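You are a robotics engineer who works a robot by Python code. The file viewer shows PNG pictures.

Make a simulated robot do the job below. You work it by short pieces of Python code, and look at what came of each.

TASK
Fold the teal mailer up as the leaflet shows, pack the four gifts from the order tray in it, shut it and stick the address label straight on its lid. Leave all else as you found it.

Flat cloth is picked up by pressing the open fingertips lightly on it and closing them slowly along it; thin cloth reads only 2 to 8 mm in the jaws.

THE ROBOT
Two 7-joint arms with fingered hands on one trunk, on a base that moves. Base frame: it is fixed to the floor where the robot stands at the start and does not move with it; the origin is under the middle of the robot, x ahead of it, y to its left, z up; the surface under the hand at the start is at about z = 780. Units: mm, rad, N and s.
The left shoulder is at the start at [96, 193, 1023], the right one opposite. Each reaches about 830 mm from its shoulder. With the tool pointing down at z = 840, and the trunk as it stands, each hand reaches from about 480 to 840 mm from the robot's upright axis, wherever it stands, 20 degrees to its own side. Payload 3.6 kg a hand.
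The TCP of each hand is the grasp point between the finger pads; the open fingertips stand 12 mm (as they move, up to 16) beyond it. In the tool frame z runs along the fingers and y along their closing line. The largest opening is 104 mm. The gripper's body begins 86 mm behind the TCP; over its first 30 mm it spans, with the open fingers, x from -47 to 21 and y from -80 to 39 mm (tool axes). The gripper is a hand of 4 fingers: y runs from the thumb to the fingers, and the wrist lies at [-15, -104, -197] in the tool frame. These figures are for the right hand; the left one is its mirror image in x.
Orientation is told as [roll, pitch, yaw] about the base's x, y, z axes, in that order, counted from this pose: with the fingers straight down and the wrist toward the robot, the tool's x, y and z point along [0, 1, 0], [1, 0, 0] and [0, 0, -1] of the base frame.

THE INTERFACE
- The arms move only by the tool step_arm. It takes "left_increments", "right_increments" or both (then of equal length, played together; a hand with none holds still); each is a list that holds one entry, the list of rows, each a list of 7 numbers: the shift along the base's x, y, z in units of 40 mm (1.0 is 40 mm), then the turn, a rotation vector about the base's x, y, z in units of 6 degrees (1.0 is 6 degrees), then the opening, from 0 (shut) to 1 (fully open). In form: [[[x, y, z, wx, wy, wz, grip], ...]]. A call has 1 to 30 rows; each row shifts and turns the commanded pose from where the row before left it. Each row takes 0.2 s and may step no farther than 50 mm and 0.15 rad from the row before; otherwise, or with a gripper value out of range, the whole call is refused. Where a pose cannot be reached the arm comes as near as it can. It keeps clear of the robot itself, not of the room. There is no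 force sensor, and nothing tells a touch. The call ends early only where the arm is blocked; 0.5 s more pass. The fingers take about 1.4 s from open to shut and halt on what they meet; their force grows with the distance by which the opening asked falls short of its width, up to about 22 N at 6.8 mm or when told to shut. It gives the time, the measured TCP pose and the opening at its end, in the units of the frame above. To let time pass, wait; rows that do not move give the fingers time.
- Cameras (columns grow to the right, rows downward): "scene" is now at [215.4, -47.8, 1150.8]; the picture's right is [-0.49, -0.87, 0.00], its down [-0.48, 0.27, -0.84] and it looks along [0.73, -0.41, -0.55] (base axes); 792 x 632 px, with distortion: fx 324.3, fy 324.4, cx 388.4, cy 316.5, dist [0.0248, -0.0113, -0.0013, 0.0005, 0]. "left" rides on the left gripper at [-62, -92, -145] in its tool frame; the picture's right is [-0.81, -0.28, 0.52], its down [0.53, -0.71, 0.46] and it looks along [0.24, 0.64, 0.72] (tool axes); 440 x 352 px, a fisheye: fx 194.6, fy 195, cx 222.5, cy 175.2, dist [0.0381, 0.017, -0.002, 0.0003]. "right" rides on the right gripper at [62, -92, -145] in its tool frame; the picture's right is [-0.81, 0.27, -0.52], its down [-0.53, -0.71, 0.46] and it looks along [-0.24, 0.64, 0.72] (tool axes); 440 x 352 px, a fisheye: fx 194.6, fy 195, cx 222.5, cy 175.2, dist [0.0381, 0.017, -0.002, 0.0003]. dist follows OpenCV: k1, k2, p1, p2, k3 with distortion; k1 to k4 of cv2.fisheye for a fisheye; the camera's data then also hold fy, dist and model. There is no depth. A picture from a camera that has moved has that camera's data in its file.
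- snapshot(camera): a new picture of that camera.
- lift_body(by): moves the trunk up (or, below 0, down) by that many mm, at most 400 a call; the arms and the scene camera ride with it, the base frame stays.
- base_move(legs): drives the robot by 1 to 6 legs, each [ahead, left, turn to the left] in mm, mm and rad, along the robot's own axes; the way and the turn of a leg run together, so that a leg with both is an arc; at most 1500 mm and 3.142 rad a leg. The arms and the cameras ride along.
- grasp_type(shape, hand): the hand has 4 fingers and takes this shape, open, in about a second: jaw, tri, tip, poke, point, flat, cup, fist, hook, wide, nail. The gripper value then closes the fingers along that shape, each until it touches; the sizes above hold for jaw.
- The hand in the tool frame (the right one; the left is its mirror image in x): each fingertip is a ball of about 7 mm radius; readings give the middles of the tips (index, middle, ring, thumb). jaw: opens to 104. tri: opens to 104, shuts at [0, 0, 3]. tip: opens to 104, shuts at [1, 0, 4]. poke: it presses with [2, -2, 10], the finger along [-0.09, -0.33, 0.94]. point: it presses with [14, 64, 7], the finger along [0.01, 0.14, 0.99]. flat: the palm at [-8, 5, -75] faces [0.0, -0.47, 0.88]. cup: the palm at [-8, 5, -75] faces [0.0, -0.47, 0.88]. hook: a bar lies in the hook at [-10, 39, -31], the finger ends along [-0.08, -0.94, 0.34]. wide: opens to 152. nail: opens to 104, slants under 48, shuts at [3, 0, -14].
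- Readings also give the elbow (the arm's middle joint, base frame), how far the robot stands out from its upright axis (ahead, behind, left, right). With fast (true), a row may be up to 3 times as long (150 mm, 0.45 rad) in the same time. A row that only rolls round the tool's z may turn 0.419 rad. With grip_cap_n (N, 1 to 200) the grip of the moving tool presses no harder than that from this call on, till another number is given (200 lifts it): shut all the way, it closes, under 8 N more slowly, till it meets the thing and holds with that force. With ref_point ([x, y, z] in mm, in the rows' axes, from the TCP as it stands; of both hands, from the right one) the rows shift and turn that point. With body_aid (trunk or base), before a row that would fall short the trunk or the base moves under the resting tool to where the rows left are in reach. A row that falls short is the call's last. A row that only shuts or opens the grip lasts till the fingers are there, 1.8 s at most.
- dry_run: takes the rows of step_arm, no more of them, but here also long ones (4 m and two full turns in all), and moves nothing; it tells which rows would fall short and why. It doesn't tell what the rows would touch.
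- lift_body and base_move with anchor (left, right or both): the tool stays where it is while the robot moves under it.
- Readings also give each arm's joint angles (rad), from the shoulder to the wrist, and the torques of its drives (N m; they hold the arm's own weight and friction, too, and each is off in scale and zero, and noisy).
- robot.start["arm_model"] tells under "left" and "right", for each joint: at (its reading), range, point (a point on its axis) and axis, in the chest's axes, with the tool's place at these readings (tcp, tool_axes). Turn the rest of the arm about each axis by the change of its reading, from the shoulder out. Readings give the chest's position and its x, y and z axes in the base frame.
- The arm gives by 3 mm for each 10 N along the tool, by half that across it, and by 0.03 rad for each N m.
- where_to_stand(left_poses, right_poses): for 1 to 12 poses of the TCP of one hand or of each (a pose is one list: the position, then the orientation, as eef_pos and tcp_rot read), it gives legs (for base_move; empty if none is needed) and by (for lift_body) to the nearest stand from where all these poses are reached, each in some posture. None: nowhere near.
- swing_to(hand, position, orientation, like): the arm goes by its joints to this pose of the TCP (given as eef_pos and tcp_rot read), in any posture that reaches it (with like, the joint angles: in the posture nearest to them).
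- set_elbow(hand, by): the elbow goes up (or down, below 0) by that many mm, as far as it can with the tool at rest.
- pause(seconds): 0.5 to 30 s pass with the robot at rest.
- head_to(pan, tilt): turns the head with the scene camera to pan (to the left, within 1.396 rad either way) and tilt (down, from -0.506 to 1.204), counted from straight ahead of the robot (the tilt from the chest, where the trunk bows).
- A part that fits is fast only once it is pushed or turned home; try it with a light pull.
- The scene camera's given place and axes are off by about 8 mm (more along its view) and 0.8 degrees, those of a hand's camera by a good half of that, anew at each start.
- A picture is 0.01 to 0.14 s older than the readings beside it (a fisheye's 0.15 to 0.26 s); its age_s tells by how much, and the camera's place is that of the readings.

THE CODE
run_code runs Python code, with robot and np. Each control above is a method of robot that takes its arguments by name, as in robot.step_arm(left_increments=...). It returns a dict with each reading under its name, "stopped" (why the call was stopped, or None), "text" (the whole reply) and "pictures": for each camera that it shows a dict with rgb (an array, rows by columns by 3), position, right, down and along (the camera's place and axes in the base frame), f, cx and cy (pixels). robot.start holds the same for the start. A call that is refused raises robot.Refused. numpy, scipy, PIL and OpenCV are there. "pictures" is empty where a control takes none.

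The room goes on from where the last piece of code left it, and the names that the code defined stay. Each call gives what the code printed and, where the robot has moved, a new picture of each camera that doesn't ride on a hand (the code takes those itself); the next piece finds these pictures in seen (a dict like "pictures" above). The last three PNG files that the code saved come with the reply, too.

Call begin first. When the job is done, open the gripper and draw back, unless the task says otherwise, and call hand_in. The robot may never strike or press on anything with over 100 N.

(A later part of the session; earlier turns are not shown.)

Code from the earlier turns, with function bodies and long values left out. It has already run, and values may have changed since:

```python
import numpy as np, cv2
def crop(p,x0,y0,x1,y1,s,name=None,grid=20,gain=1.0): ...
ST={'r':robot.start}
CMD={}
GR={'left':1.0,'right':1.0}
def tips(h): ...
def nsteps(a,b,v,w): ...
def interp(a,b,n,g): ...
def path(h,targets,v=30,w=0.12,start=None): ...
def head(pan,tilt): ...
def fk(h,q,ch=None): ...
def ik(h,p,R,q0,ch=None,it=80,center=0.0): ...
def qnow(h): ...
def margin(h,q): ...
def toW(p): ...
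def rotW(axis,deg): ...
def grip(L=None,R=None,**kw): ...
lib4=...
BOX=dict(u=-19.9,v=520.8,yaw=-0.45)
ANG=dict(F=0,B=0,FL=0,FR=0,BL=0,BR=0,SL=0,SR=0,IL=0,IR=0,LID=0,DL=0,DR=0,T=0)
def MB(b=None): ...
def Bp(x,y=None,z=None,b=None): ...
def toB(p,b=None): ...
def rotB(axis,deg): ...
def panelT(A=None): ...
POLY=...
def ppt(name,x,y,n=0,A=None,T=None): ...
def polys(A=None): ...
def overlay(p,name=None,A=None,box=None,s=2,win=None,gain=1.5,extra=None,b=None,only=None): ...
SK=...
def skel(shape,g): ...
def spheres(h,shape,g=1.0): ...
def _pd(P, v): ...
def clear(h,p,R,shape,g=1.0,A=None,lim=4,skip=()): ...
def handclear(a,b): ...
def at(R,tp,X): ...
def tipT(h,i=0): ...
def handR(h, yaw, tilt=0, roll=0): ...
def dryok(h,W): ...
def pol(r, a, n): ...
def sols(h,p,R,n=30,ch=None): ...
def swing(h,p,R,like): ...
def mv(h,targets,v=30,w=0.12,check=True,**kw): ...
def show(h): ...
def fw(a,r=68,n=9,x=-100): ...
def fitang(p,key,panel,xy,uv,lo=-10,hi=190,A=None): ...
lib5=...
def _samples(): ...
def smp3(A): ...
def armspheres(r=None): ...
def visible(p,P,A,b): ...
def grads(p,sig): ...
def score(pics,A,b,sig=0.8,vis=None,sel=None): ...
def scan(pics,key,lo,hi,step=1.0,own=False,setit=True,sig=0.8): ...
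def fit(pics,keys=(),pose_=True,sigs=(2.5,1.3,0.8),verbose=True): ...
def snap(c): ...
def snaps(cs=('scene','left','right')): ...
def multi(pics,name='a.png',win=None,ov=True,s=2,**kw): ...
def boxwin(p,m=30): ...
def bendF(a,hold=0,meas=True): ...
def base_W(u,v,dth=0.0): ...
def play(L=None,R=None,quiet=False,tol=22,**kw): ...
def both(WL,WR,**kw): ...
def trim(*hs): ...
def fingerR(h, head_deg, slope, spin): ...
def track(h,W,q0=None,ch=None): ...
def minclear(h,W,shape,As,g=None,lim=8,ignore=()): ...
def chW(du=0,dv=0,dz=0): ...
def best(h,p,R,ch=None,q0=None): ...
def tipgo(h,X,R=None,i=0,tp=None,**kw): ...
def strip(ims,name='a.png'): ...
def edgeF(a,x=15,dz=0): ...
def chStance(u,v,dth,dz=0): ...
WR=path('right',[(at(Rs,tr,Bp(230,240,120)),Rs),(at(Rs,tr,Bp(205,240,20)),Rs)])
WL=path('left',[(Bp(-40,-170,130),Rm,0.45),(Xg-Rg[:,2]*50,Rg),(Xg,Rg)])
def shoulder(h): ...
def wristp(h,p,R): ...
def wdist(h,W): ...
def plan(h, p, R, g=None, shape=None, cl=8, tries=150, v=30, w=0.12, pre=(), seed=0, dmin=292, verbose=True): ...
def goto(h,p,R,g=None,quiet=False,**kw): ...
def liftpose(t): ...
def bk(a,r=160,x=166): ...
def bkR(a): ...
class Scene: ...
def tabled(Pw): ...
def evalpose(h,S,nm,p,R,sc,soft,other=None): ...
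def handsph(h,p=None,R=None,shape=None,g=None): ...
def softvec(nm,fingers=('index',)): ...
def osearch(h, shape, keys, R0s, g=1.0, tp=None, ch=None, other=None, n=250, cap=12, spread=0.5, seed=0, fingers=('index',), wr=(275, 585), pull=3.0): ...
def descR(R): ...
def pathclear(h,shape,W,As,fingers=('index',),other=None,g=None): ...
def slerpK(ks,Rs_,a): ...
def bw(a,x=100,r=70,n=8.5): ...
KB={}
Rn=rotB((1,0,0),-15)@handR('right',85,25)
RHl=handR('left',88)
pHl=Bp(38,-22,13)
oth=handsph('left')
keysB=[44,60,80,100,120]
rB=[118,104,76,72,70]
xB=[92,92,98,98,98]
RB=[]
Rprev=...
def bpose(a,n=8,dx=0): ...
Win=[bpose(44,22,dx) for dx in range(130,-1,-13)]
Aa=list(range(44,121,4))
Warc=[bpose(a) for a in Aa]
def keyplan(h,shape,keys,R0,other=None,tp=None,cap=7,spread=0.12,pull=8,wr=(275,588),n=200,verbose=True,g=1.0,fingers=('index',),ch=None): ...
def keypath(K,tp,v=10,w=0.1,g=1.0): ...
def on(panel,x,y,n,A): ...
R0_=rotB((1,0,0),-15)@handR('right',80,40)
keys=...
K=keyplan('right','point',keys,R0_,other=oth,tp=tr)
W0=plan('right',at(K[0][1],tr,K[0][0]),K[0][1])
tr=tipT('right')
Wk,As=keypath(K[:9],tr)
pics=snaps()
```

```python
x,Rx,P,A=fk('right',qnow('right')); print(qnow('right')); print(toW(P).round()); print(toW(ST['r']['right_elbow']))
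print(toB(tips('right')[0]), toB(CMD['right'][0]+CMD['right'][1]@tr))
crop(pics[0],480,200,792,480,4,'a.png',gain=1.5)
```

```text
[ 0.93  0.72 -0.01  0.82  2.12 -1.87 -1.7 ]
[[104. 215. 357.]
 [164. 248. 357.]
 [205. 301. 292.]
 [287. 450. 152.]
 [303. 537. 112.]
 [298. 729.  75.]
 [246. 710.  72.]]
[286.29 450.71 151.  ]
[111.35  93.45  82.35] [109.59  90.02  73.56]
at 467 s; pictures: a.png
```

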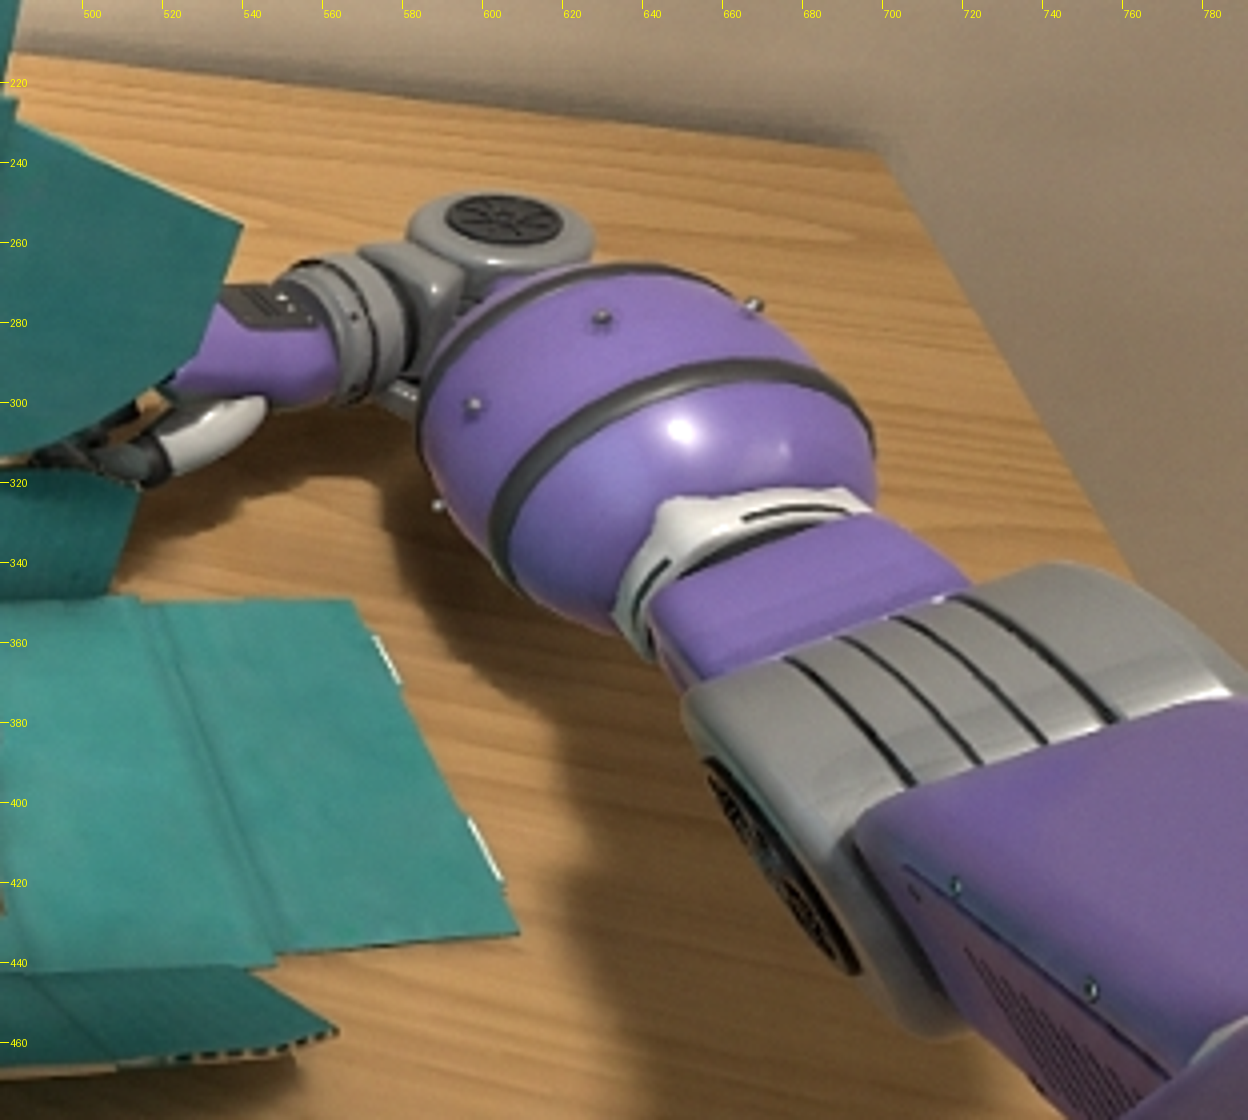

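```python
p0=CMD['right'][0]
mv('right',[(p0+MB()@np.array([1,4,8]),None)],v=3,quiet=True); show('right')
mv('right',[(p0+MB()@np.array([1,20,8]),None)],v=4,quiet=True); show('right'); show('left')
ANG.update(B=78,LID=2)
pics=snaps(('scene','left')); scan(pics,'B',60,95,own=True); scan(pics,'LID',-10,15); fit(pics,['F','B','LID','DR','BR']); overlay(pics[0],'a.png',win=(160,100,680,500),s=3,extra=tips('right'))
print(toB(tips('right')))
```

```text
right tcp [147.96 114.66  37.1 ] cmd [148.98 112.9   33.42] tipsB [[112.0, 97.8, 82.8], [192.2, 136.0, 67.4], [195.2, 153.9, 67.9], [151.1, 101.2, 80.2]] tq [ 5.17 14.75  2.59  2.61 -0.97 -0.48 -0.25]
right tcp [149.23 130.44  34.6 ] cmd [148.98 128.9   33.42] tipsB [[116.7, 111.8, 73.3], [192.9, 151.8, 65.5], [195.9, 169.7, 66.2], [151.9, 116.8, 77.7]] tq [ 9.06 13.68  4.32  3.85  0.95 -0.35 -0.06]
left tcp [ 41.57 -17.31  13.7 ] cmd [ 42.4  -17.61   7.  ] tipsB [[99.5, -25.2, 12.4], [100.8, -8.2, 11.2], [101.9, 9.7, 14.8], [-14.5, -16.9, 10.8]] tq [10.8   0.51  2.61 -0.25 -0.53 -0.48  0.01]
BOX {'u': -37.2, 'v': 510.2, 'yaw': 7.0} {'F': 51.6, 'B': 73.6, 'LID': -2.6, 'DR': 12.3, 'BR': -0.6} score 298
[[116.49 111.81  73.26]
 [192.74 151.82  65.54]
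 [195.69 169.74  66.22]
 [151.67 116.86  77.7 ]]
at 472 s; pictures: scene, a.png
```

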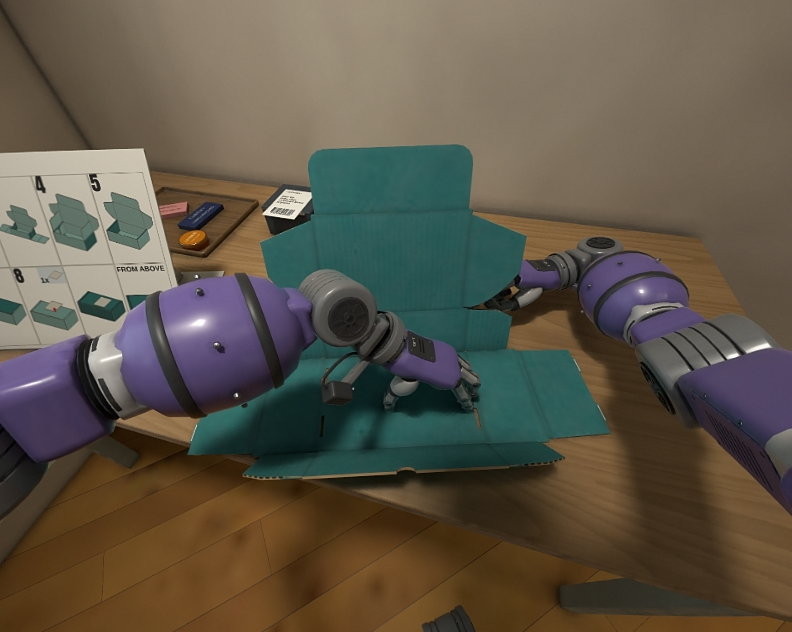

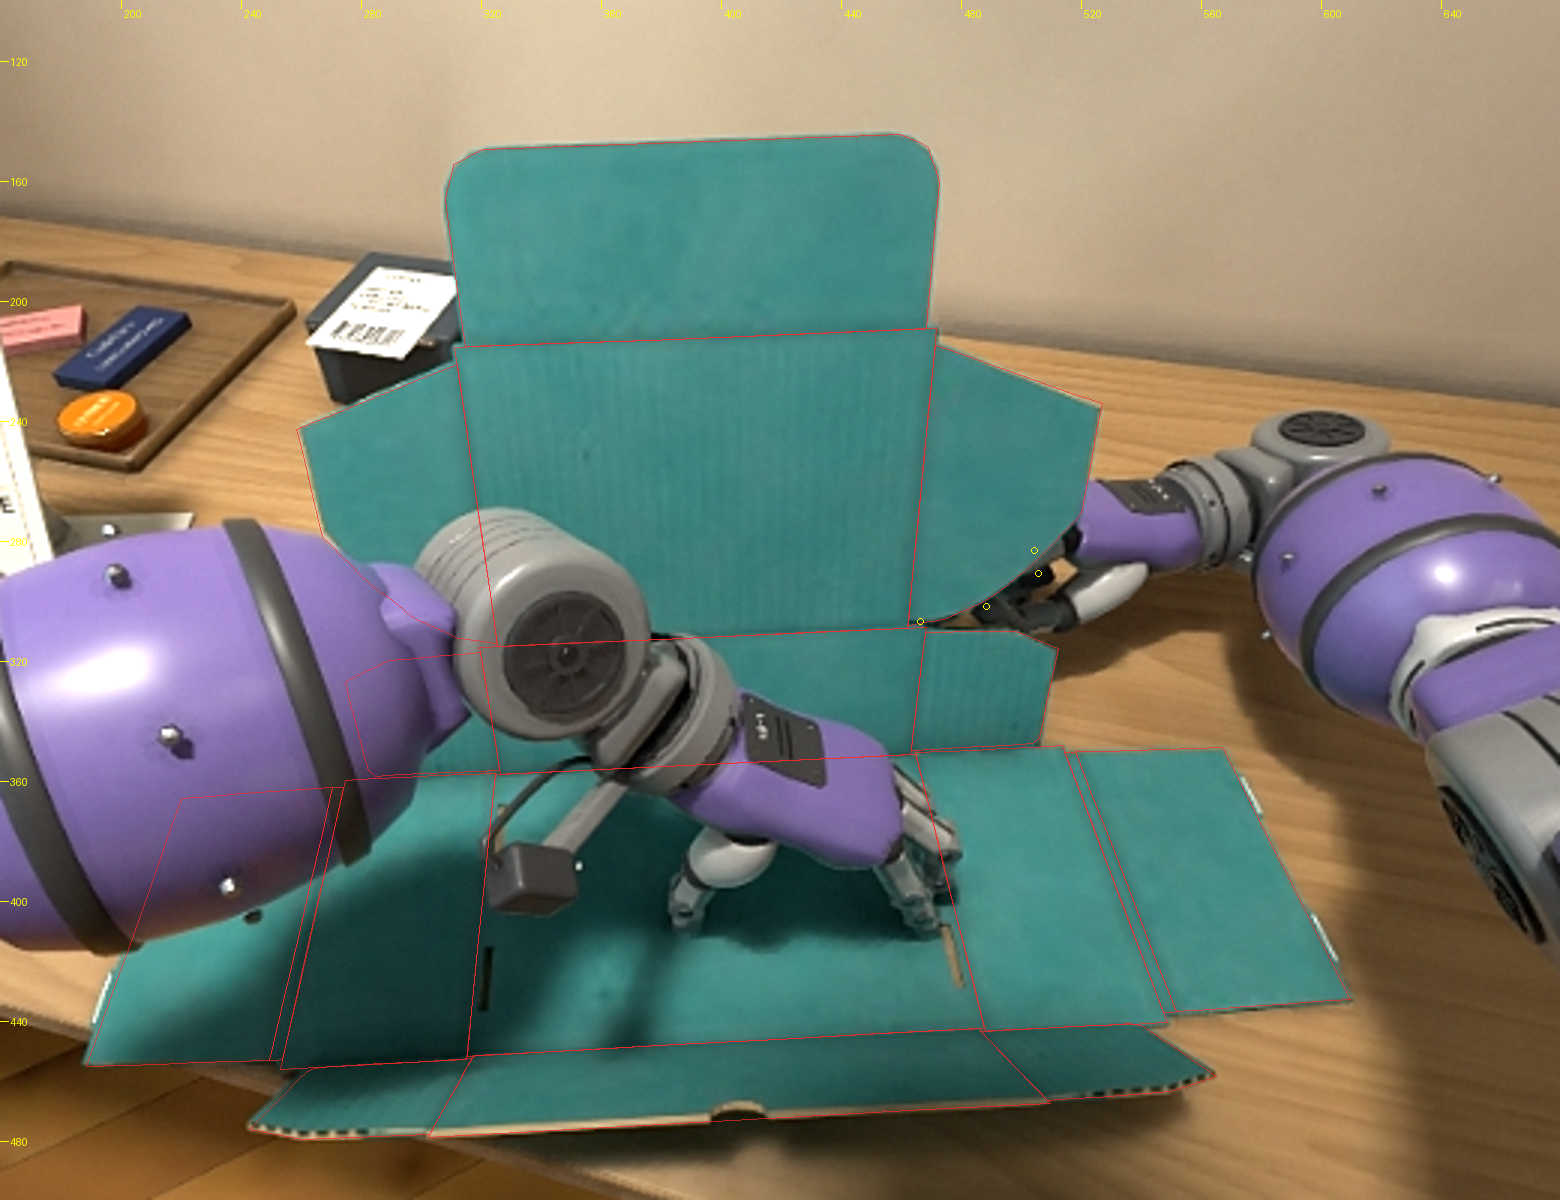

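```python
im0=overlay(pics[0],win=(440,260,560,350),s=7,gain=2.2,extra=tips('right'))
p0=CMD['right'][0]
ims=[im0]
for d in ([6,3,-3],[16,8,-5]):
    mv('right',[(p0+MB()@np.array(d),None)],v=3,quiet=True); show('right'); print(tipT('right'))
p=snap('scene'); ims.append(overlay(p,win=(440,260,560,350),s=7,gain=2.2,extra=tips('right')))
strip(ims)
```

```text
right tcp [154.86 134.81  30.9 ] cmd [154.78 131.93  30.42] tipsB [[116.7, 116.7, 80.3], [198.6, 156.2, 61.8], [201.5, 174.1, 62.5], [157.5, 121.2, 74.0]] tq [ 9.26 12.4   3.73  3.58  0.8  -0.42 -0.06]
[13.8 63.5 -0.8]
right tcp [166.13 138.96  30.3 ] cmd [164.78 136.93  28.42] tipsB [[128.5, 120.7, 78.2], [209.8, 160.3, 61.3], [212.8, 178.2, 62.0], [168.8, 125.3, 73.4]] tq [ 9.84 12.02  3.2   3.67  0.83 -0.43  0.02]
[13.9 62.  -0.2]
at 476 s; pictures: scene, a.png
```

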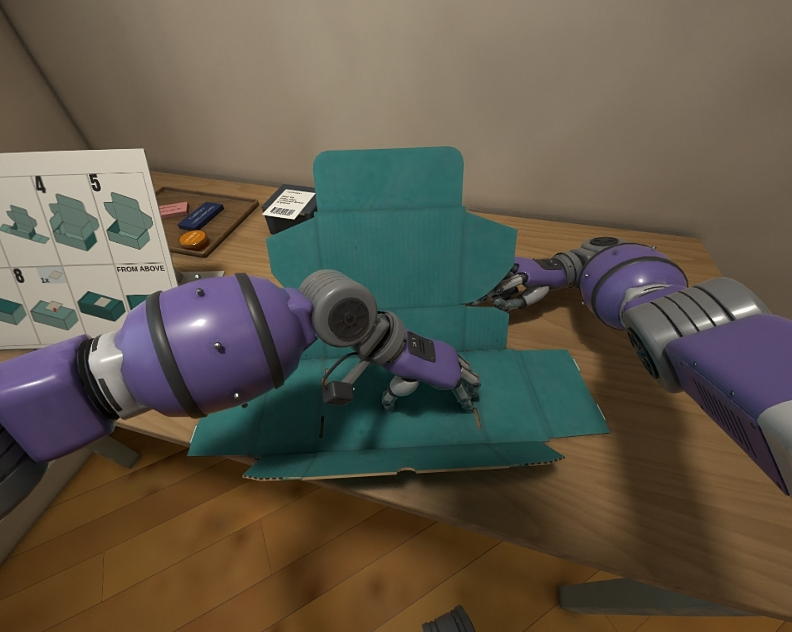

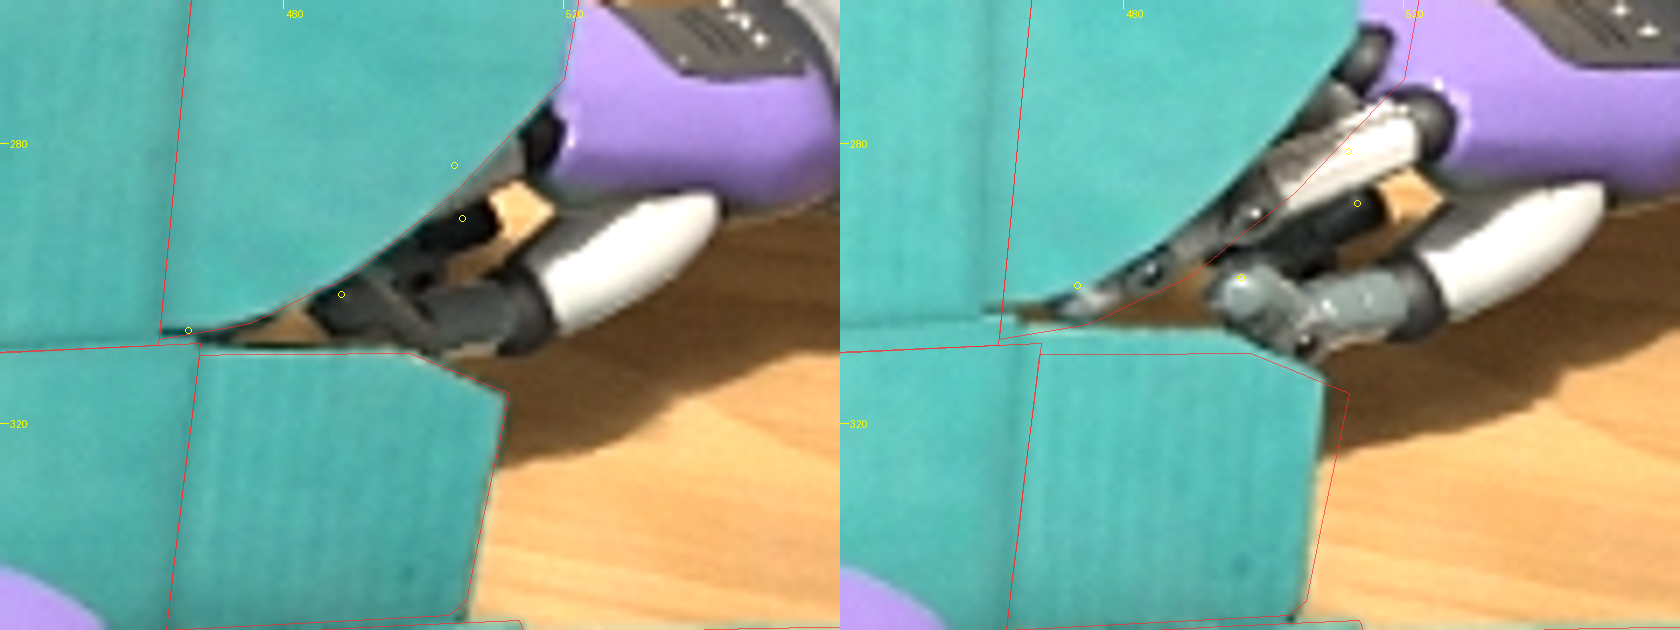

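```python
pics=snaps(('scene','left')); scan(pics,'B',50,85,own=True); fit(pics,['B','LID'],pose_=False)
W_=path('right',[(CMD['right'][0]+MB()@np.array([0,14,-2]),None)]); print(wdist('right',W_))
mv('right',[(CMD['right'][0]+MB()@np.array([0,12,-2]),None)],v=5,quiet=True); trim('right')
pics=snaps(('scene','left')); scan(pics,'B',50,85,own=True); fit(pics,['B','LID'],pose_=False); show('right'); print(qnow('right'))
```

```text
BOX {'u': -37.2, 'v': 510.2, 'yaw': 7.0} {'B': 62.6, 'LID': 0.5} score 271
[610.33]
Traceback (most recent call last):
  File "code69", line 4, in <module>
    mv('right',[(CMD['right'][0]+MB()@np.array([0,12,-2]),None)],v=5,quiet=True); trim('right')
    ~~^^^^^^^^^^^^^^^^^^^^^^^^^^^^^^^^^^^^^^^^^^^^^^^^^^^^^^^^^^^^^^^^^^^^^^^^^^
  File "code25", line 6, in mv
    if 'every row' not in t: raise RuntimeError(t)
                             ^^^^^^^^^^^^^^^^^^^^^
RuntimeError: right hand would fall short: row 2, 3 (row 2: joint 6 at its end (1 is at the shoulder); short by 3.0 mm and 0.0 rad; the last pose is in reach with the trunk moved by -150.0 mm; with body_aid the robot looks for a place from which the rows are in reach)
right fingertips at the last pose, as now bent (base frame): [[644.0, -539.0, 855.0], [677.0, -624.0, 838.0], [694.0, -629.0, 838.0], [645.0, -581.0, 849.0]]
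at 480 s; pictures: scene
```

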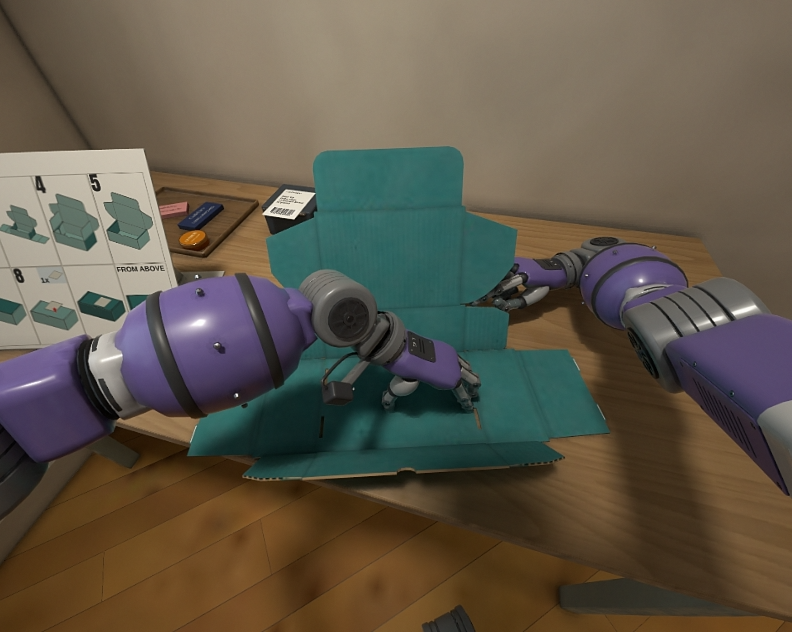

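```python
p0,R0c=CMD['right']
mv('right',[(p0+MB()@np.array([45,-8,8]),None),(p0+MB()@np.array([100,-40,30]),None)],v=10,quiet=True); trim('right')
pics=snaps(('scene','left')); scan(pics,'B',45,85,own=True); fit(pics,['B','LID','DR'])
Rn=rotB((1,0,0),-15)@handR('right',70,25)
goto('right',at(Rn,tr,Bp(330,-40,150)),Rn)
def slidepath(h,u,v,yaw,vv=8):
    b1=dict(u=u,v=v,yaw=yaw); p,R=CMD[h]; pb=toB(p); Rl=MB().T@R
    n=int(max(np.hypot(u-BOX['u'],v-BOX['v'])/vv,abs(yaw-BOX['yaw'])/2.5,1))+1; out=[]
    for k in range(1,n+1):
        b={q:BOX[q]+(b1[q]-BOX[q])*k/n for q in BOX}; out.append((Bp(pb,b=b),MB(b)@Rl,GR[h]))
    return out,b1
Ws,b1=slidepath('left',10,520,-18); print(dryok('left',Ws),wdist('left',Ws).round())
```

```text
Traceback (most recent call last):
  File "code70", line 3, in <module>
    mv('right',[(p0+MB()@np.array([45,-8,8]),None),(p0+MB()@np.array([100,-40,30]),None)],v=10,quiet=True); trim('right')
    ~~^^^^^^^^^^^^^^^^^^^^^^^^^^^^^^^^^^^^^^^^^^^^^^^^^^^^^^^^^^^^^^^^^^^^^^^^^^^^^^^^^^^^^^^^^^^^^^^^^^^^
  File "code25", line 6, in mv
    if 'every row' not in t: raise RuntimeError(t)
                             ^^^^^^^^^^^^^^^^^^^^^
RuntimeError: right hand would fall short: row 5 (row 5: joint 5, 6 at its end (1 is at the shoulder); short by 10.0 mm and 0.0 rad; another posture of the arm reaches the last pose; with body_aid the robot looks for a place from which the rows are in reach)
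right fingertips at the last pose, as now bent (base frame): [[583.0, -634.0, 887.0], [616.0, -719.0, 870.0], [633.0, -723.0, 870.0], [584.0, -675.0, 881.0]]
at 482 s; pictures: scene
```

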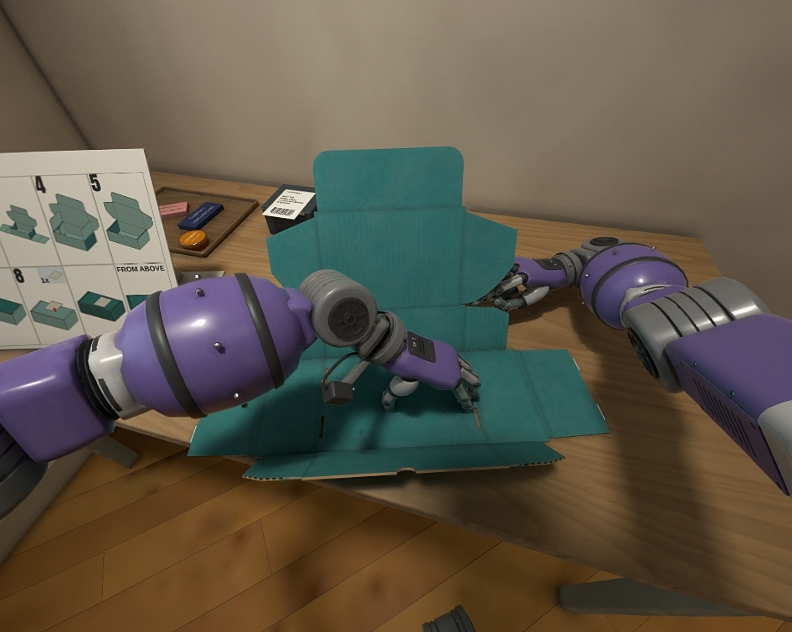

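```python
tr=tipT('right'); X0=tips('right')[0]; R0c=CMD['right'][1]
T_=[]
for k in range(1,9):
    R=rotB((0,0,1),-3.0*k)@R0c; T_.append((at(R,tr,X0+MB()@np.array([11*k,1*k,1.5*k])),R))
W_=path('right',T_,v=20); print(dryok('right',W_),pathclear('right','point',W_,ANG))
mv('right',T_,v=20); trim('right')
pics=snaps(('scene','left')); scan(pics,'B',45,85,own=True); fit(pics,['B','LID','DR'])
Rn=rotB((1,0,0),-15)@handR('right',60,25)
goto('right',at(Rn,tr,Bp(330,-40,150)),Rn)
def slidepath(h,u,v,yaw,vv=8):
    b1=dict(u=u,v=v,yaw=yaw); p,R=CMD[h]; pb=toB(p); Rl=MB().T@R
    n=int(max(np.hypot(u-BOX['u'],v-BOX['v'])/vv,abs(yaw-BOX['yaw'])/2.5,1))+1; out=[]
    for k in range(1,n+1):
        b={q:BOX[q]+(b1[q]-BOX[q])*k/n for q in BOX}; out.append((Bp(pb,b=b),MB(b)@Rl,GR[h]))
    return out,b1
Ws,b1=slidepath('left',10,520,-18); print(dryok('left',Ws),wdist('left',Ws).round())
```

```text
every row is in reach [(9.5, 0, 'thumb_tip', 'BR'), (14.3, 1, 'thumb_tip', 'BR'), (19.6, 2, 'thumb_tip', 'BR')]
right p [ 632.3 -671.7  822.7] err [ 2.26 -2.26  0.18] rerr [-0.2  -0.05  0.09] w 96.1
BOX {'u': -37.6, 'v': 510.2, 'yaw': 7.2} {'B': 58.6, 'LID': -4.0, 'DR': 8.4} score 284
right p [ 426.5 -776.3  907.8] err [-1.76  1.97 -0.86] rerr [ 0.33  0.05 -0.28] w 96.1
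every row is in reach [474. 478. 481. 485. 489. 493. 497. 502. 506. 510. 514.]
at 491 s; pictures: scene
```

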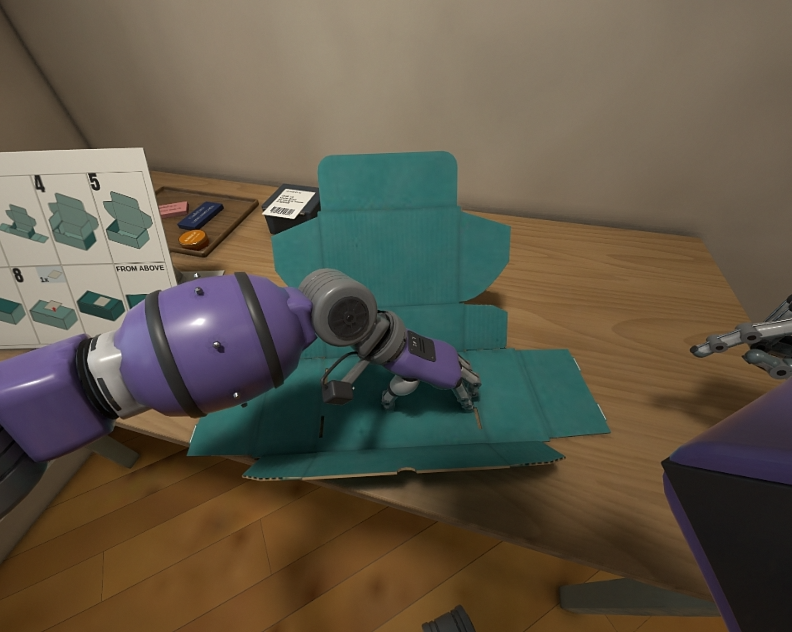

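```python
mv('left',[(CMD['left'][0]+[0,0,3],None)],v=3,quiet=True); show('left')
Ws,b1=slidepath('left',10,520,-18); play(L=Ws); BOX.update(b1); show('left')
pics=snaps(); overlay(pics[0],'a.png',win=(160,100,720,520),s=2)
```

```text
left tcp [ 41.02 -18.84  13.2 ] cmd [ 42.54 -17.78  10.  ] tipsB [[99.0, -26.9, 11.8], [102.0, -9.7, 10.1], [101.4, 8.0, 14.2], [-15.0, -18.4, 11.2]] tq [11.91  1.14  4.13  0.31 -0.32 -0.51 -0.06]
left p [ 488.7 -473.5  793.2] err [1.73 2.62 3.2 ] rerr [-0.82  0.31  0.4 ] w 98.9
left tcp [ 39.41 -17.6   13.2 ] cmd [ 42.54 -17.78  10.  ] tipsB [[97.3, -25.6, 11.4], [98.5, -8.4, 10.3], [99.8, 9.4, 13.7], [-20.4, -15.6, 10.2]] tq [11.61 -2.04  3.88  1.36  0.24 -0.38 -0.03]
at 497 s; pictures: scene, a.png
```

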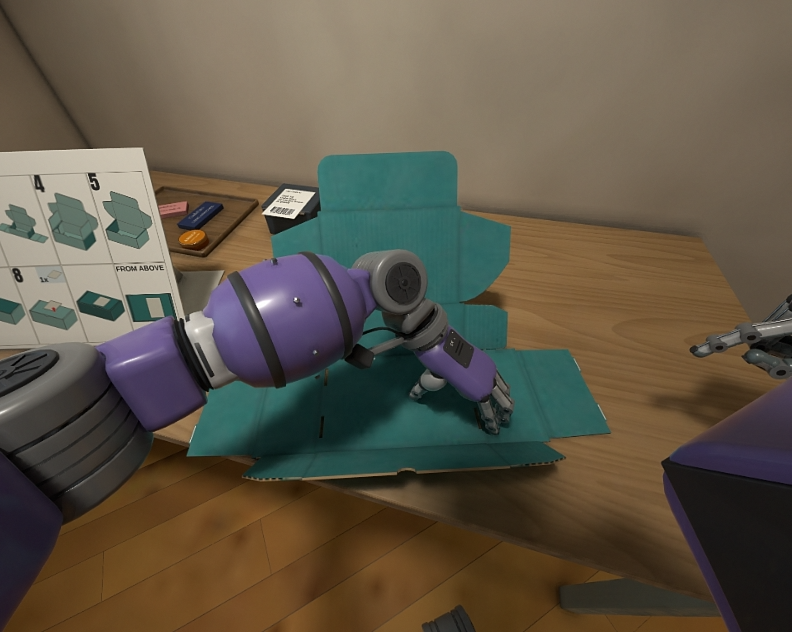

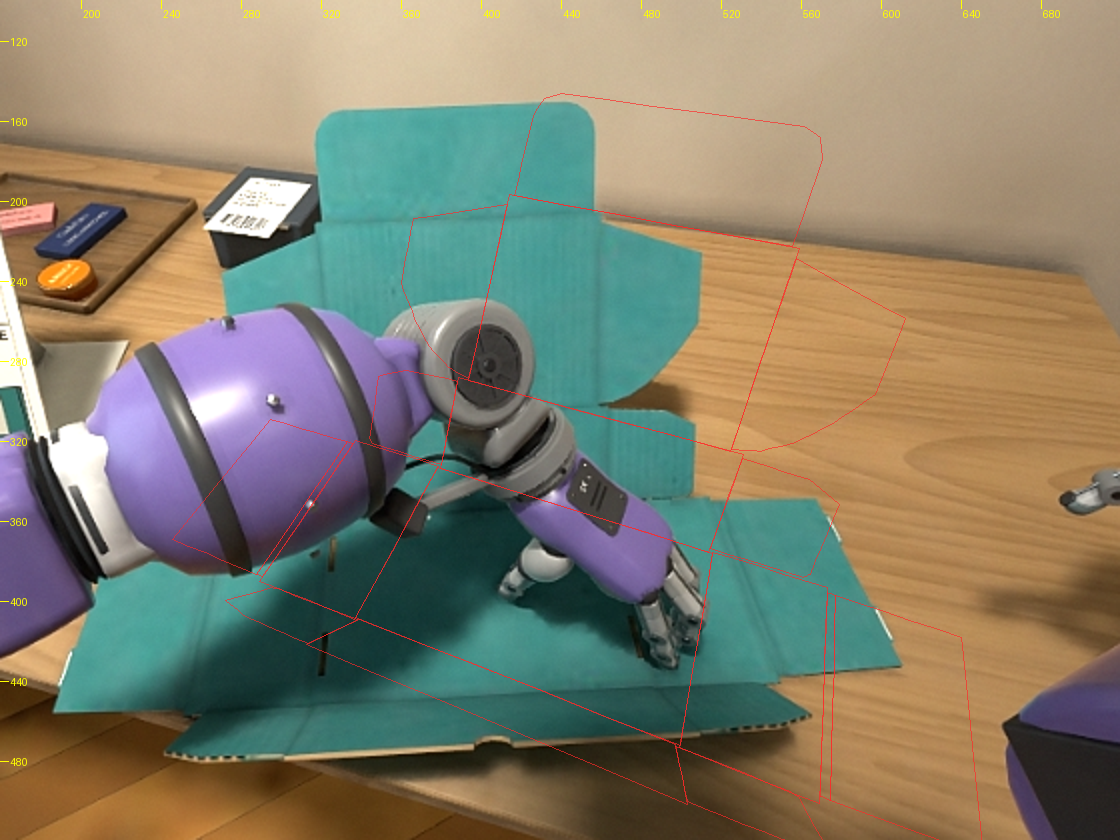

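```python
BOX.update(u=-37.6,v=510.2,yaw=7.2)
mv('left',[(CMD['left'][0]+[0,0,25],None)],v=8,quiet=True); trim('left')
mv('left',[(CMD['left'][0]+[0,0,70],None)],quiet=True); trim('left')
pics=snaps(); fit(pics,['F','B','LID','DR'])
for x in (30,60,85):
    Rg=handR('left',0,28); o=pol(64,ANG['F'],0); Xg=Bp(x,-76.7-o[0],o[1])
    b1=dict(u=20,v=535,yaw=-18); X2=Bp(toB(Xg),b=b1); R2=MB(b1)@MB().T@Rg
    print(x,wdist('left',[(Xg-Rg[:,2]*40,Rg),(Xg,Rg),(X2,R2),(X2-R2[:,2]*40,R2)]).round(),best('left',Xg,Rg),best('left',X2,R2)[1])
```

```text
BOX {'u': -38.6, 'v': 510.8, 'yaw': 7.1} {'F': 52.8, 'B': 58.6, 'LID': -4.0, 'DR': 10.1} score 356
30 [272. 299. 279. 243.] ((np.float64(0.0), array([ 0.43,  0.13, -1.34,  2.3 , -0.92, -1.34,  0.76]), array([-173.28,   37.53,   44.24])), 0.21) 0.13
60 [295. 321. 286. 251.] ((np.float64(0.0), array([ 0.42,  0.05, -1.39,  2.22, -0.97, -1.36,  0.77]), array([-149.28,   47.27,   44.53])), 0.3) 0.16
85 [315. 339. 295. 261.] ((np.float64(0.0), array([ 0.42, -0.02, -1.43,  2.14, -1.01, -1.37,  0.79]), array([-129.89,   55.19,   46.34])), 0.37) 0.19
at 499 s; pictures: scene
```

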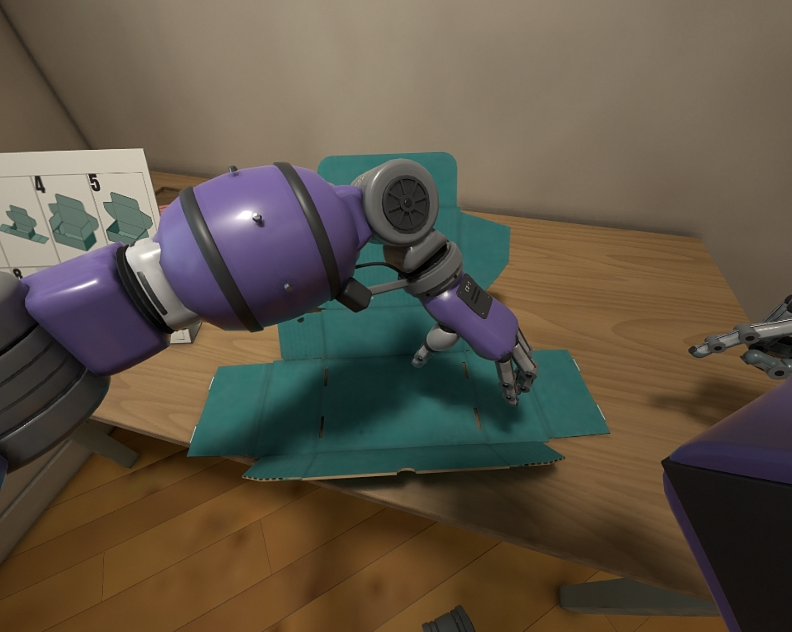

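```python
Rg=handR('left',0,26); o=pol(64,ANG['F'],0); Xg=Bp(65,-76.7-o[0],o[1])
goto('left',Xg-Rg[:,2]*42,Rg,0.45)
mv('left',[(Xg,Rg)],v=12,quiet=True); grip(L=0.0,quiet=True); show('left')
mv('left',[(Xg+[0,0,3],Rg)],v=3,quiet=True)
Ws,b1=slidepath('left',70,520,-14); print(dryok('left',Ws),wdist('left',Ws).round())
print(min(handclear(('left',w[0],w[1],'jaw',0),('right',*CMD['right'],'point',1)) for w in Ws), toB(tips('right'),b1))
```

```text
Traceback (most recent call last):
  File "code74", line 3, in <module>
    goto('left',Xg-Rg[:,2]*42,Rg,0.45)
    ~~~~^^^^^^^^^^^^^^^^^^^^^^^^^^^^^^
RuntimeError: no path left hand would fall short: row 16, 17, 18 (row 16: the arm would meet the robot's body; short by 4.0 mm and 0.035 rad; the last pose is in reach with the trunk moved by 50.0 mm; with body_aid the robot looks for a place from which the rows are in reach)
left fingertips at the last pose, as now bent (base frame): [[438.0, -462.0, 892.0], [442.0, -445.0, 892.0], [441.0, -428.0, 896.0], [333.0, -446.0, 841.0]]{'F': ('thumb2', -8.4, 13)}
at 499 s; pictures: scene
```

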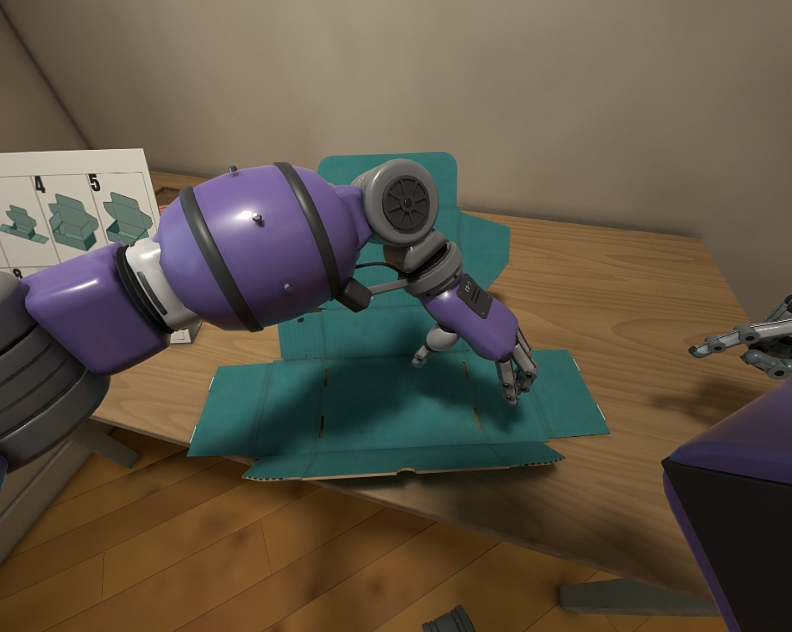

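```python
base_W(50,0,0.5)
Rg=handR('left',0,26); o=pol(64,ANG['F'],0); Xg=Bp(30,-76.7-o[0],o[1])
goto('left',Xg-Rg[:,2]*42,Rg,0.45)
mv('left',[(Xg,Rg)],v=12,quiet=True); grip(L=0.0,quiet=True); show('left')
mv('left',[(Xg+[0,0,3],Rg)],v=3,quiet=True)
Ws,b1=slidepath('left',70,520,-14); print(dryok('left',Ws),wdist('left',Ws).round())
print(min(handclear(('left',w[0],w[1],'jaw',0),('right',*CMD['right'],'point',1)) for w in Ws), toB(tips('right'),b1))
```

```text
base None [5.9, -377.5, 0.284]
left p [ 388.6 -417.8  869.9] err [-0.43 -1.1   0.21] rerr [-0.14  0.17  0.13] w 47.3
left tcp [  28.22 -115.16   51.4 ] cmd [  30.   -115.44   51.94] tipsB [[34.0, -110.0, 49.5], [17.7, -109.7, 51.2], [0.8, -112.0, 53.5], [28.0, -123.0, 45.1]] tq [ 8.56 -1.74  4.4   4.11 -0.57  0.33  0.05]
every row is in reach [343. 343. 342. 342. 343. 343. 343. 344. 345. 346. 347. 348. 349. 351.]
215.54209897336773 [[258.23 -37.7  149.54]
 [344.91 -23.15 176.68]
 [352.49  -6.7  178.18]
 [294.74 -44.06 166.55]]
at 509 s; pictures: scene
```

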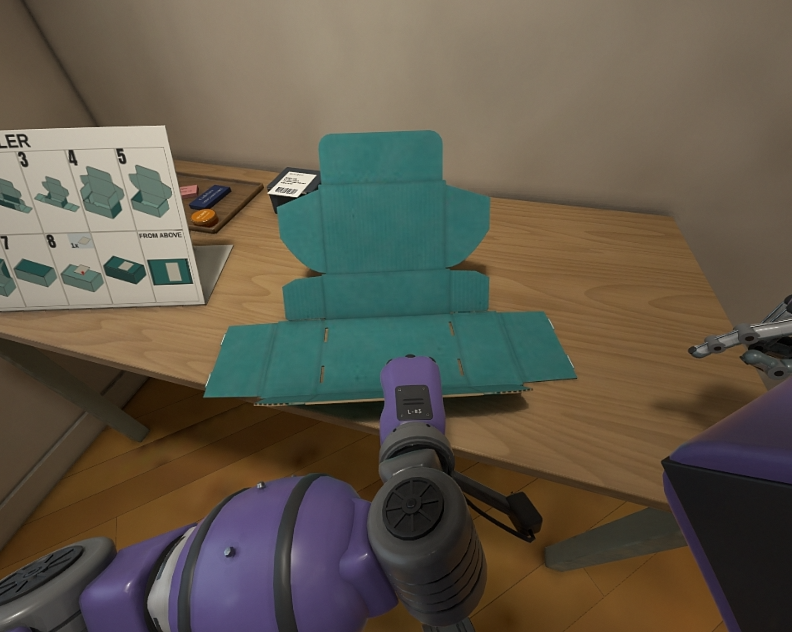

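```python
play(L=Ws); BOX.update(b1)
mv('left',[(CMD['left'][0]-[0,0,3],None)],v=3,quiet=True); grip(L=0.45,quiet=True)
Rg=CMD['left'][1]; mv('left',[(CMD['left'][0]-Rg[:,2]*42,Rg)],v=12); trim()
head(-0.6,0.85)
pics=snaps(); fit(pics,['F','B','LID','DR'],sigs=(5,2.5,1.3,0.8)); overlay(pics[0],'a.png',win=(160,80,720,480),s=2)
```

```text
left p [ 395.9 -482.   835.7] err [1.67 0.89 0.76] rerr [ 0.2  -0.18  0.09] w 0.2
left p [ 377.6 -473.6  869.6] err [-0.11  1.16 -0.09] rerr [ 0.23 -0.13 -0.2 ] w 45.6
BOX {'u': 35.2, 'v': 506.4, 'yaw': 3.1} {'F': 53.5, 'B': 49.9, 'LID': 4.0, 'DR': 14.8} score 551
at 517 s; pictures: scene, a.png
```

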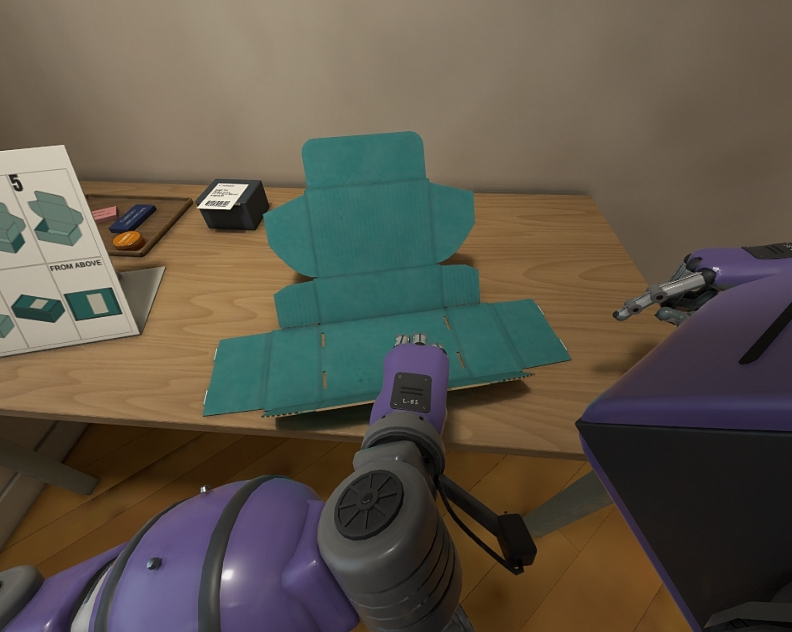

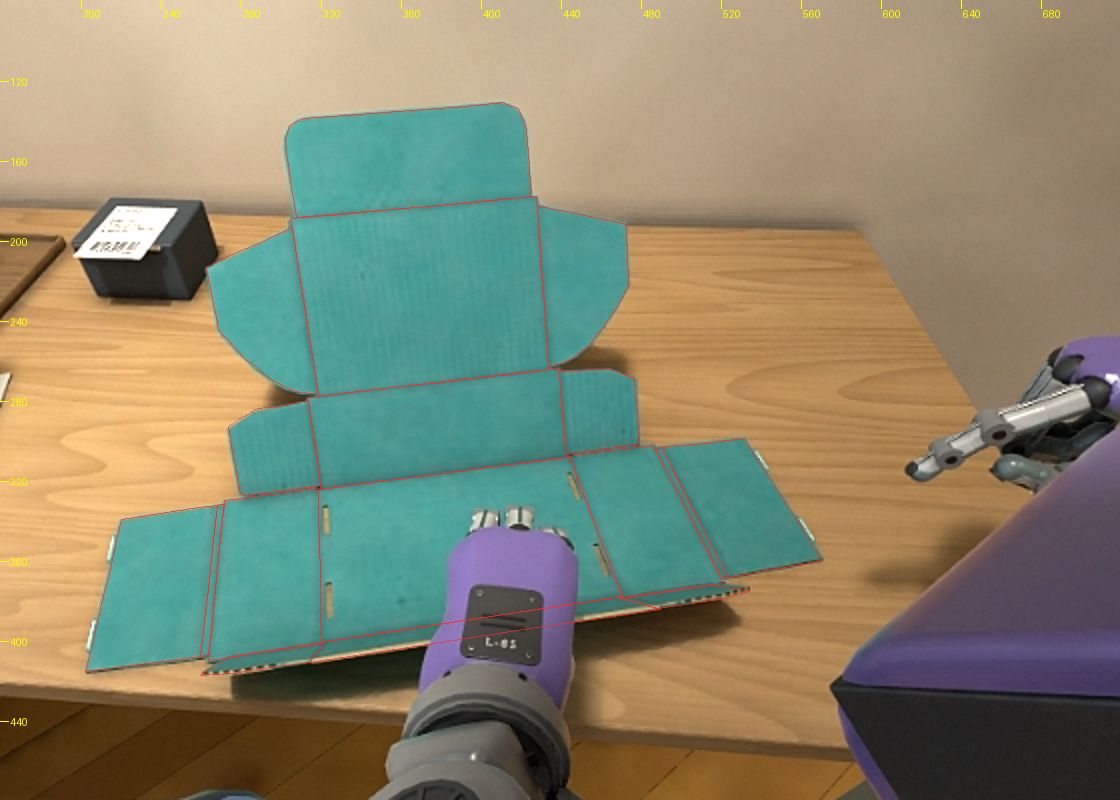

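```python
SK[('wide',1.0)]=[[(58,-45),(73,-24),(82,-12)],[(62,-45),(72,-22),(77,-9)],[(58,-46),(69,-25),(75,-12)],[(-50,-54),(-70,-30),(-83,-14)]]
SK[('wide',0.68)]=SK[('jaw',1.0)]; SK[('wide',0.27)]=SK[('jaw',0.4)]; SK[('wide',0.0)]=SK[('jaw',0.0)]
lib4b=lib4[lib4.index('def spheres'):lib4.index('def _pd')].replace("tx={'jaw'","tx={'wide':[5,-11,-28,1],'jaw'"); exec(lib4b)
exec(lib5[lib5.index('def armspheres'):lib5.index('def visible')].replace("('jaw','tip'","('jaw','wide','tip'"))
def armtrack(h,W,q0=None,ch=None,As=None):
    q=qnow(h) if q0 is None else np.array(q0); worst=0; mm=9; fz=(1e9,); q6=0
    for i,(p,R,*_) in enumerate(W):
        q,e,er,P=ik(h,p,R,q,ch=ch,center=0.05,it=40); worst=max(worst,e+er*3); mm=min(mm,margin(h,q)); q6=max(q6,abs(q[5]))
        S=np.array([[*(P[5]+(P[3]-P[5])*t),rr] for t,rr in [(0,55),(0.25,55),(0.4,70),(0.55,66),(0.75,48),(1,58)]])
        d=np.c_[Scene(ANG if As is None else As[i]).dist(toB(S[:,:3])),tabled(S[:,:3])]-S[:,3:]
        j=np.unravel_index(np.argmin(d),d.shape); fz=min(fz,(round(float(d[j])),i,(list(POLY)+['table'])[j[1]]))
    return dict(err=round(worst,1),margin=round(mm,2),q6=round(q6,2),forearm=fz,q=q)
for st in [(120,90,0.6),(170,90,0.6),(170,90,0.75)]:
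    ch=chStance(*st); A=dict(B=50,LID=4,DR=15)
    X=on('LID',88,200,8,A)[0]
    o=osearch('right','point',[(X,A)],[rotB((1,0,0),-35)@handR('right',100,25)],ch=ch,tp=tr,spread=0.15,pull=6,cap=7,wr=(275,570))[0]; R=o[1]
    Wi=[(at(R,tr,on('LID',88+dx,200,18,A)[0]),R,1) for dx in (115,80,40,0)]
    print(st,descR(R),o[2],o[3],toW(wristp('right',*Wi[-1][:2])),armtrack('right',Wi,[1.5,0.9,-1,1,2.2,-1.6,-1.3],ch),best('left',Bp(20,-22,-3),handR('left',88),ch)[1])
```

```text
(120, 90, 0.6) z[-0.62 -0.46 -0.64] y[-0.77  0.23  0.59] (5.671727331967531, 'index1', 'DR') [570] [356.6  768.68  99.5 ] {'err': np.float64(39.6), 'margin': 0.02, 'q6': np.float64(1.99), 'forearm': (44, 2, 'table'), 'q': array([ 0.99,  0.88, -0.25,  0.74,  2.31, -1.7 , -1.31])} 0.49
(170, 90, 0.6) z[-0.62 -0.48 -0.62] y[-0.77  0.22  0.6 ] (7.021163817764881, 'thumb_tip', 'DR') [570] [354.14 775.72  93.69] {'err': np.float64(25.1), 'margin': 0.02, 'q6': np.float64(1.99), 'forearm': (27, 3, 'table'), 'q': array([ 1.46,  0.63,  0.2 ,  0.05,  1.45, -1.95, -1.55])} 0.59
(170, 90, 0.75) z[-0.45 -0.58 -0.68] y[-0.88  0.15  0.45] (7.059183950396349, 'thumb_tip', 'DR') [570] [336.21 805.41 128.31] {'err': np.float64(9.3), 'margin': 0.02, 'q6': np.float64(1.99), 'forearm': (73, 1, 'table'), 'q': array([ 1.  ,  1.  , -0.36,  0.75,  2.34, -1.72, -1.23])} 0.39
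at 517 s; pictures: none, as the robot has not moved
```

```python
Rg=handR('left',0,26); o=pol(64,ANG['F'],0); Xg=Bp(25,-76.7-o[0],o[1])
goto('left',Xg-Rg[:,2]*40,Rg,0.45,quiet=True)
mv('left',[(Xg,Rg)],v=12,quiet=True); grip(L=0.0,quiet=True)
Rd=fingerR('right',45,35,0); tr=tipT('right')
goto('right',at(Rd,tr,Bp(245,10,35)),Rd); tr=tipT('right')
tipgo('right',Bp(245,10,12),tp=tr,v=10,quiet=True); tipgo('right',Bp(245,10,5.5),tp=tr,v=3,quiet=True); show('right')
piv=CMD['left'][0].copy(); X0=tips('right')[0].copy(); X0[2]=780+5.5
WR=[];WL=[]
for a in np.arange(2,28.1,2):
    Q=rotW((0,0,1),-a); R=Q@Rd; WR.append((at(R,tr,piv+Q@(X0-piv)),R,1.0)); WL.append((piv,rotW((0,0,1),-a*0.8)@Rg,0.0))
print(dryok('left',WL),dryok('right',WR))
```

```text
Traceback (most recent call last):
  File "code78", line 6, in <module>
    goto('right',at(Rd,tr,Bp(245,10,35)),Rd); tr=tipT('right')
    ~~~~^^^^^^^^^^^^^^^^^^^^^^^^^^^^^^^^^^^^
RuntimeError: no path 0.6666666666666666{'table': ('wrist', -4.2, 13)}
at 521 s; pictures: scene
```

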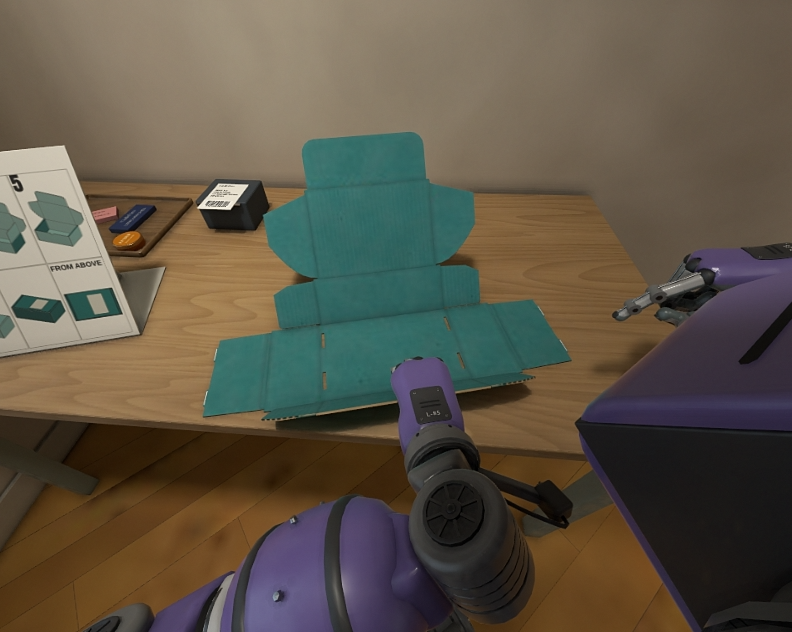

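```python
Rd=handR('right',55,18)
goto('right',at(Rd,tr,Bp(245,10,35)),Rd); tr=tipT('right')
tipgo('right',Bp(245,10,12),tp=tr,v=10,quiet=True); tipgo('right',Bp(245,10,5.5),tp=tr,v=3,quiet=True); show('right')
piv=CMD['left'][0].copy(); X0=tips('right')[0].copy(); X0[2]=780+5.5
WR=[];WL=[]
for a in np.arange(2,28.1,2):
    Q=rotW((0,0,1),-a); R=rotW((0,0,1),-a*0.3)@Rd; WR.append((at(R,tr,piv+Q@(X0-piv)),R,1.0)); WL.append((piv,rotW((0,0,1),-a*0.8)@Rg,0.0))
print(dryok('left',WL),dryok('right',WR))
both(WL,WR)
c=toW(piv+rotW((0,0,1),-28)@(Bp(0,0,0)-piv)); BOX.update(u=c[0],v=c[1],yaw=BOX['yaw']-28)
mv('right',[(CMD['right'][0]+[0,0,40],None)],v=10,quiet=True)
grip(L=0.45,quiet=True); Rg=CMD['left'][1]; mv('left',[(CMD['left'][0]-Rg[:,2]*42,Rg)],v=12); trim()
pics=snaps(); fit(pics,['F','B','LID','DR'],sigs=(5,2.5,1.3,0.8)); overlay(pics[0],'a.png',win=(160,80,720,480),s=2)
```

```text
right p [ 446.2 -766.7  795.7] err [ 0.72 -1.18  0.05] rerr [ 0.23 -0.07  0.21] w 96.1
right tcp [301.07 -13.52 -13.5 ] cmd [301.22 -12.18 -14.1 ] tipsB [[243.9, 8.9, 7.1], [326.2, -20.6, 37.9], [339.6, -9.6, 43.2], [273.4, -15.9, 22.2]] tq [-0.44 12.37  7.17  2.3   0.39 -0.05 -0.12]
every row is in reach every row is in reach
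left p [ 388.3 -477.3  832.4] err [ 0.45 -0.67 -0.05] rerr [ 0.08 -0.26 -0.13] w 0.0
right p [ 317.  -772.1  768.1] err [0.57 0.65 1.95] rerr [ 0.5  -0.47 -0.15] w 0.3
left p [ 374.4 -468.9  868. ] err [ 2.25 -1.87 -2.2 ] rerr [ 0.07 -0.19 -0.21] w 45.4
BOX {'u': 64.7, 'v': 509.3, 'yaw': -10.8} {'F': 51.7, 'B': 49.9, 'LID': 3.0, 'DR': 14.8} score 568
at 532 s; pictures: scene, a.png
```

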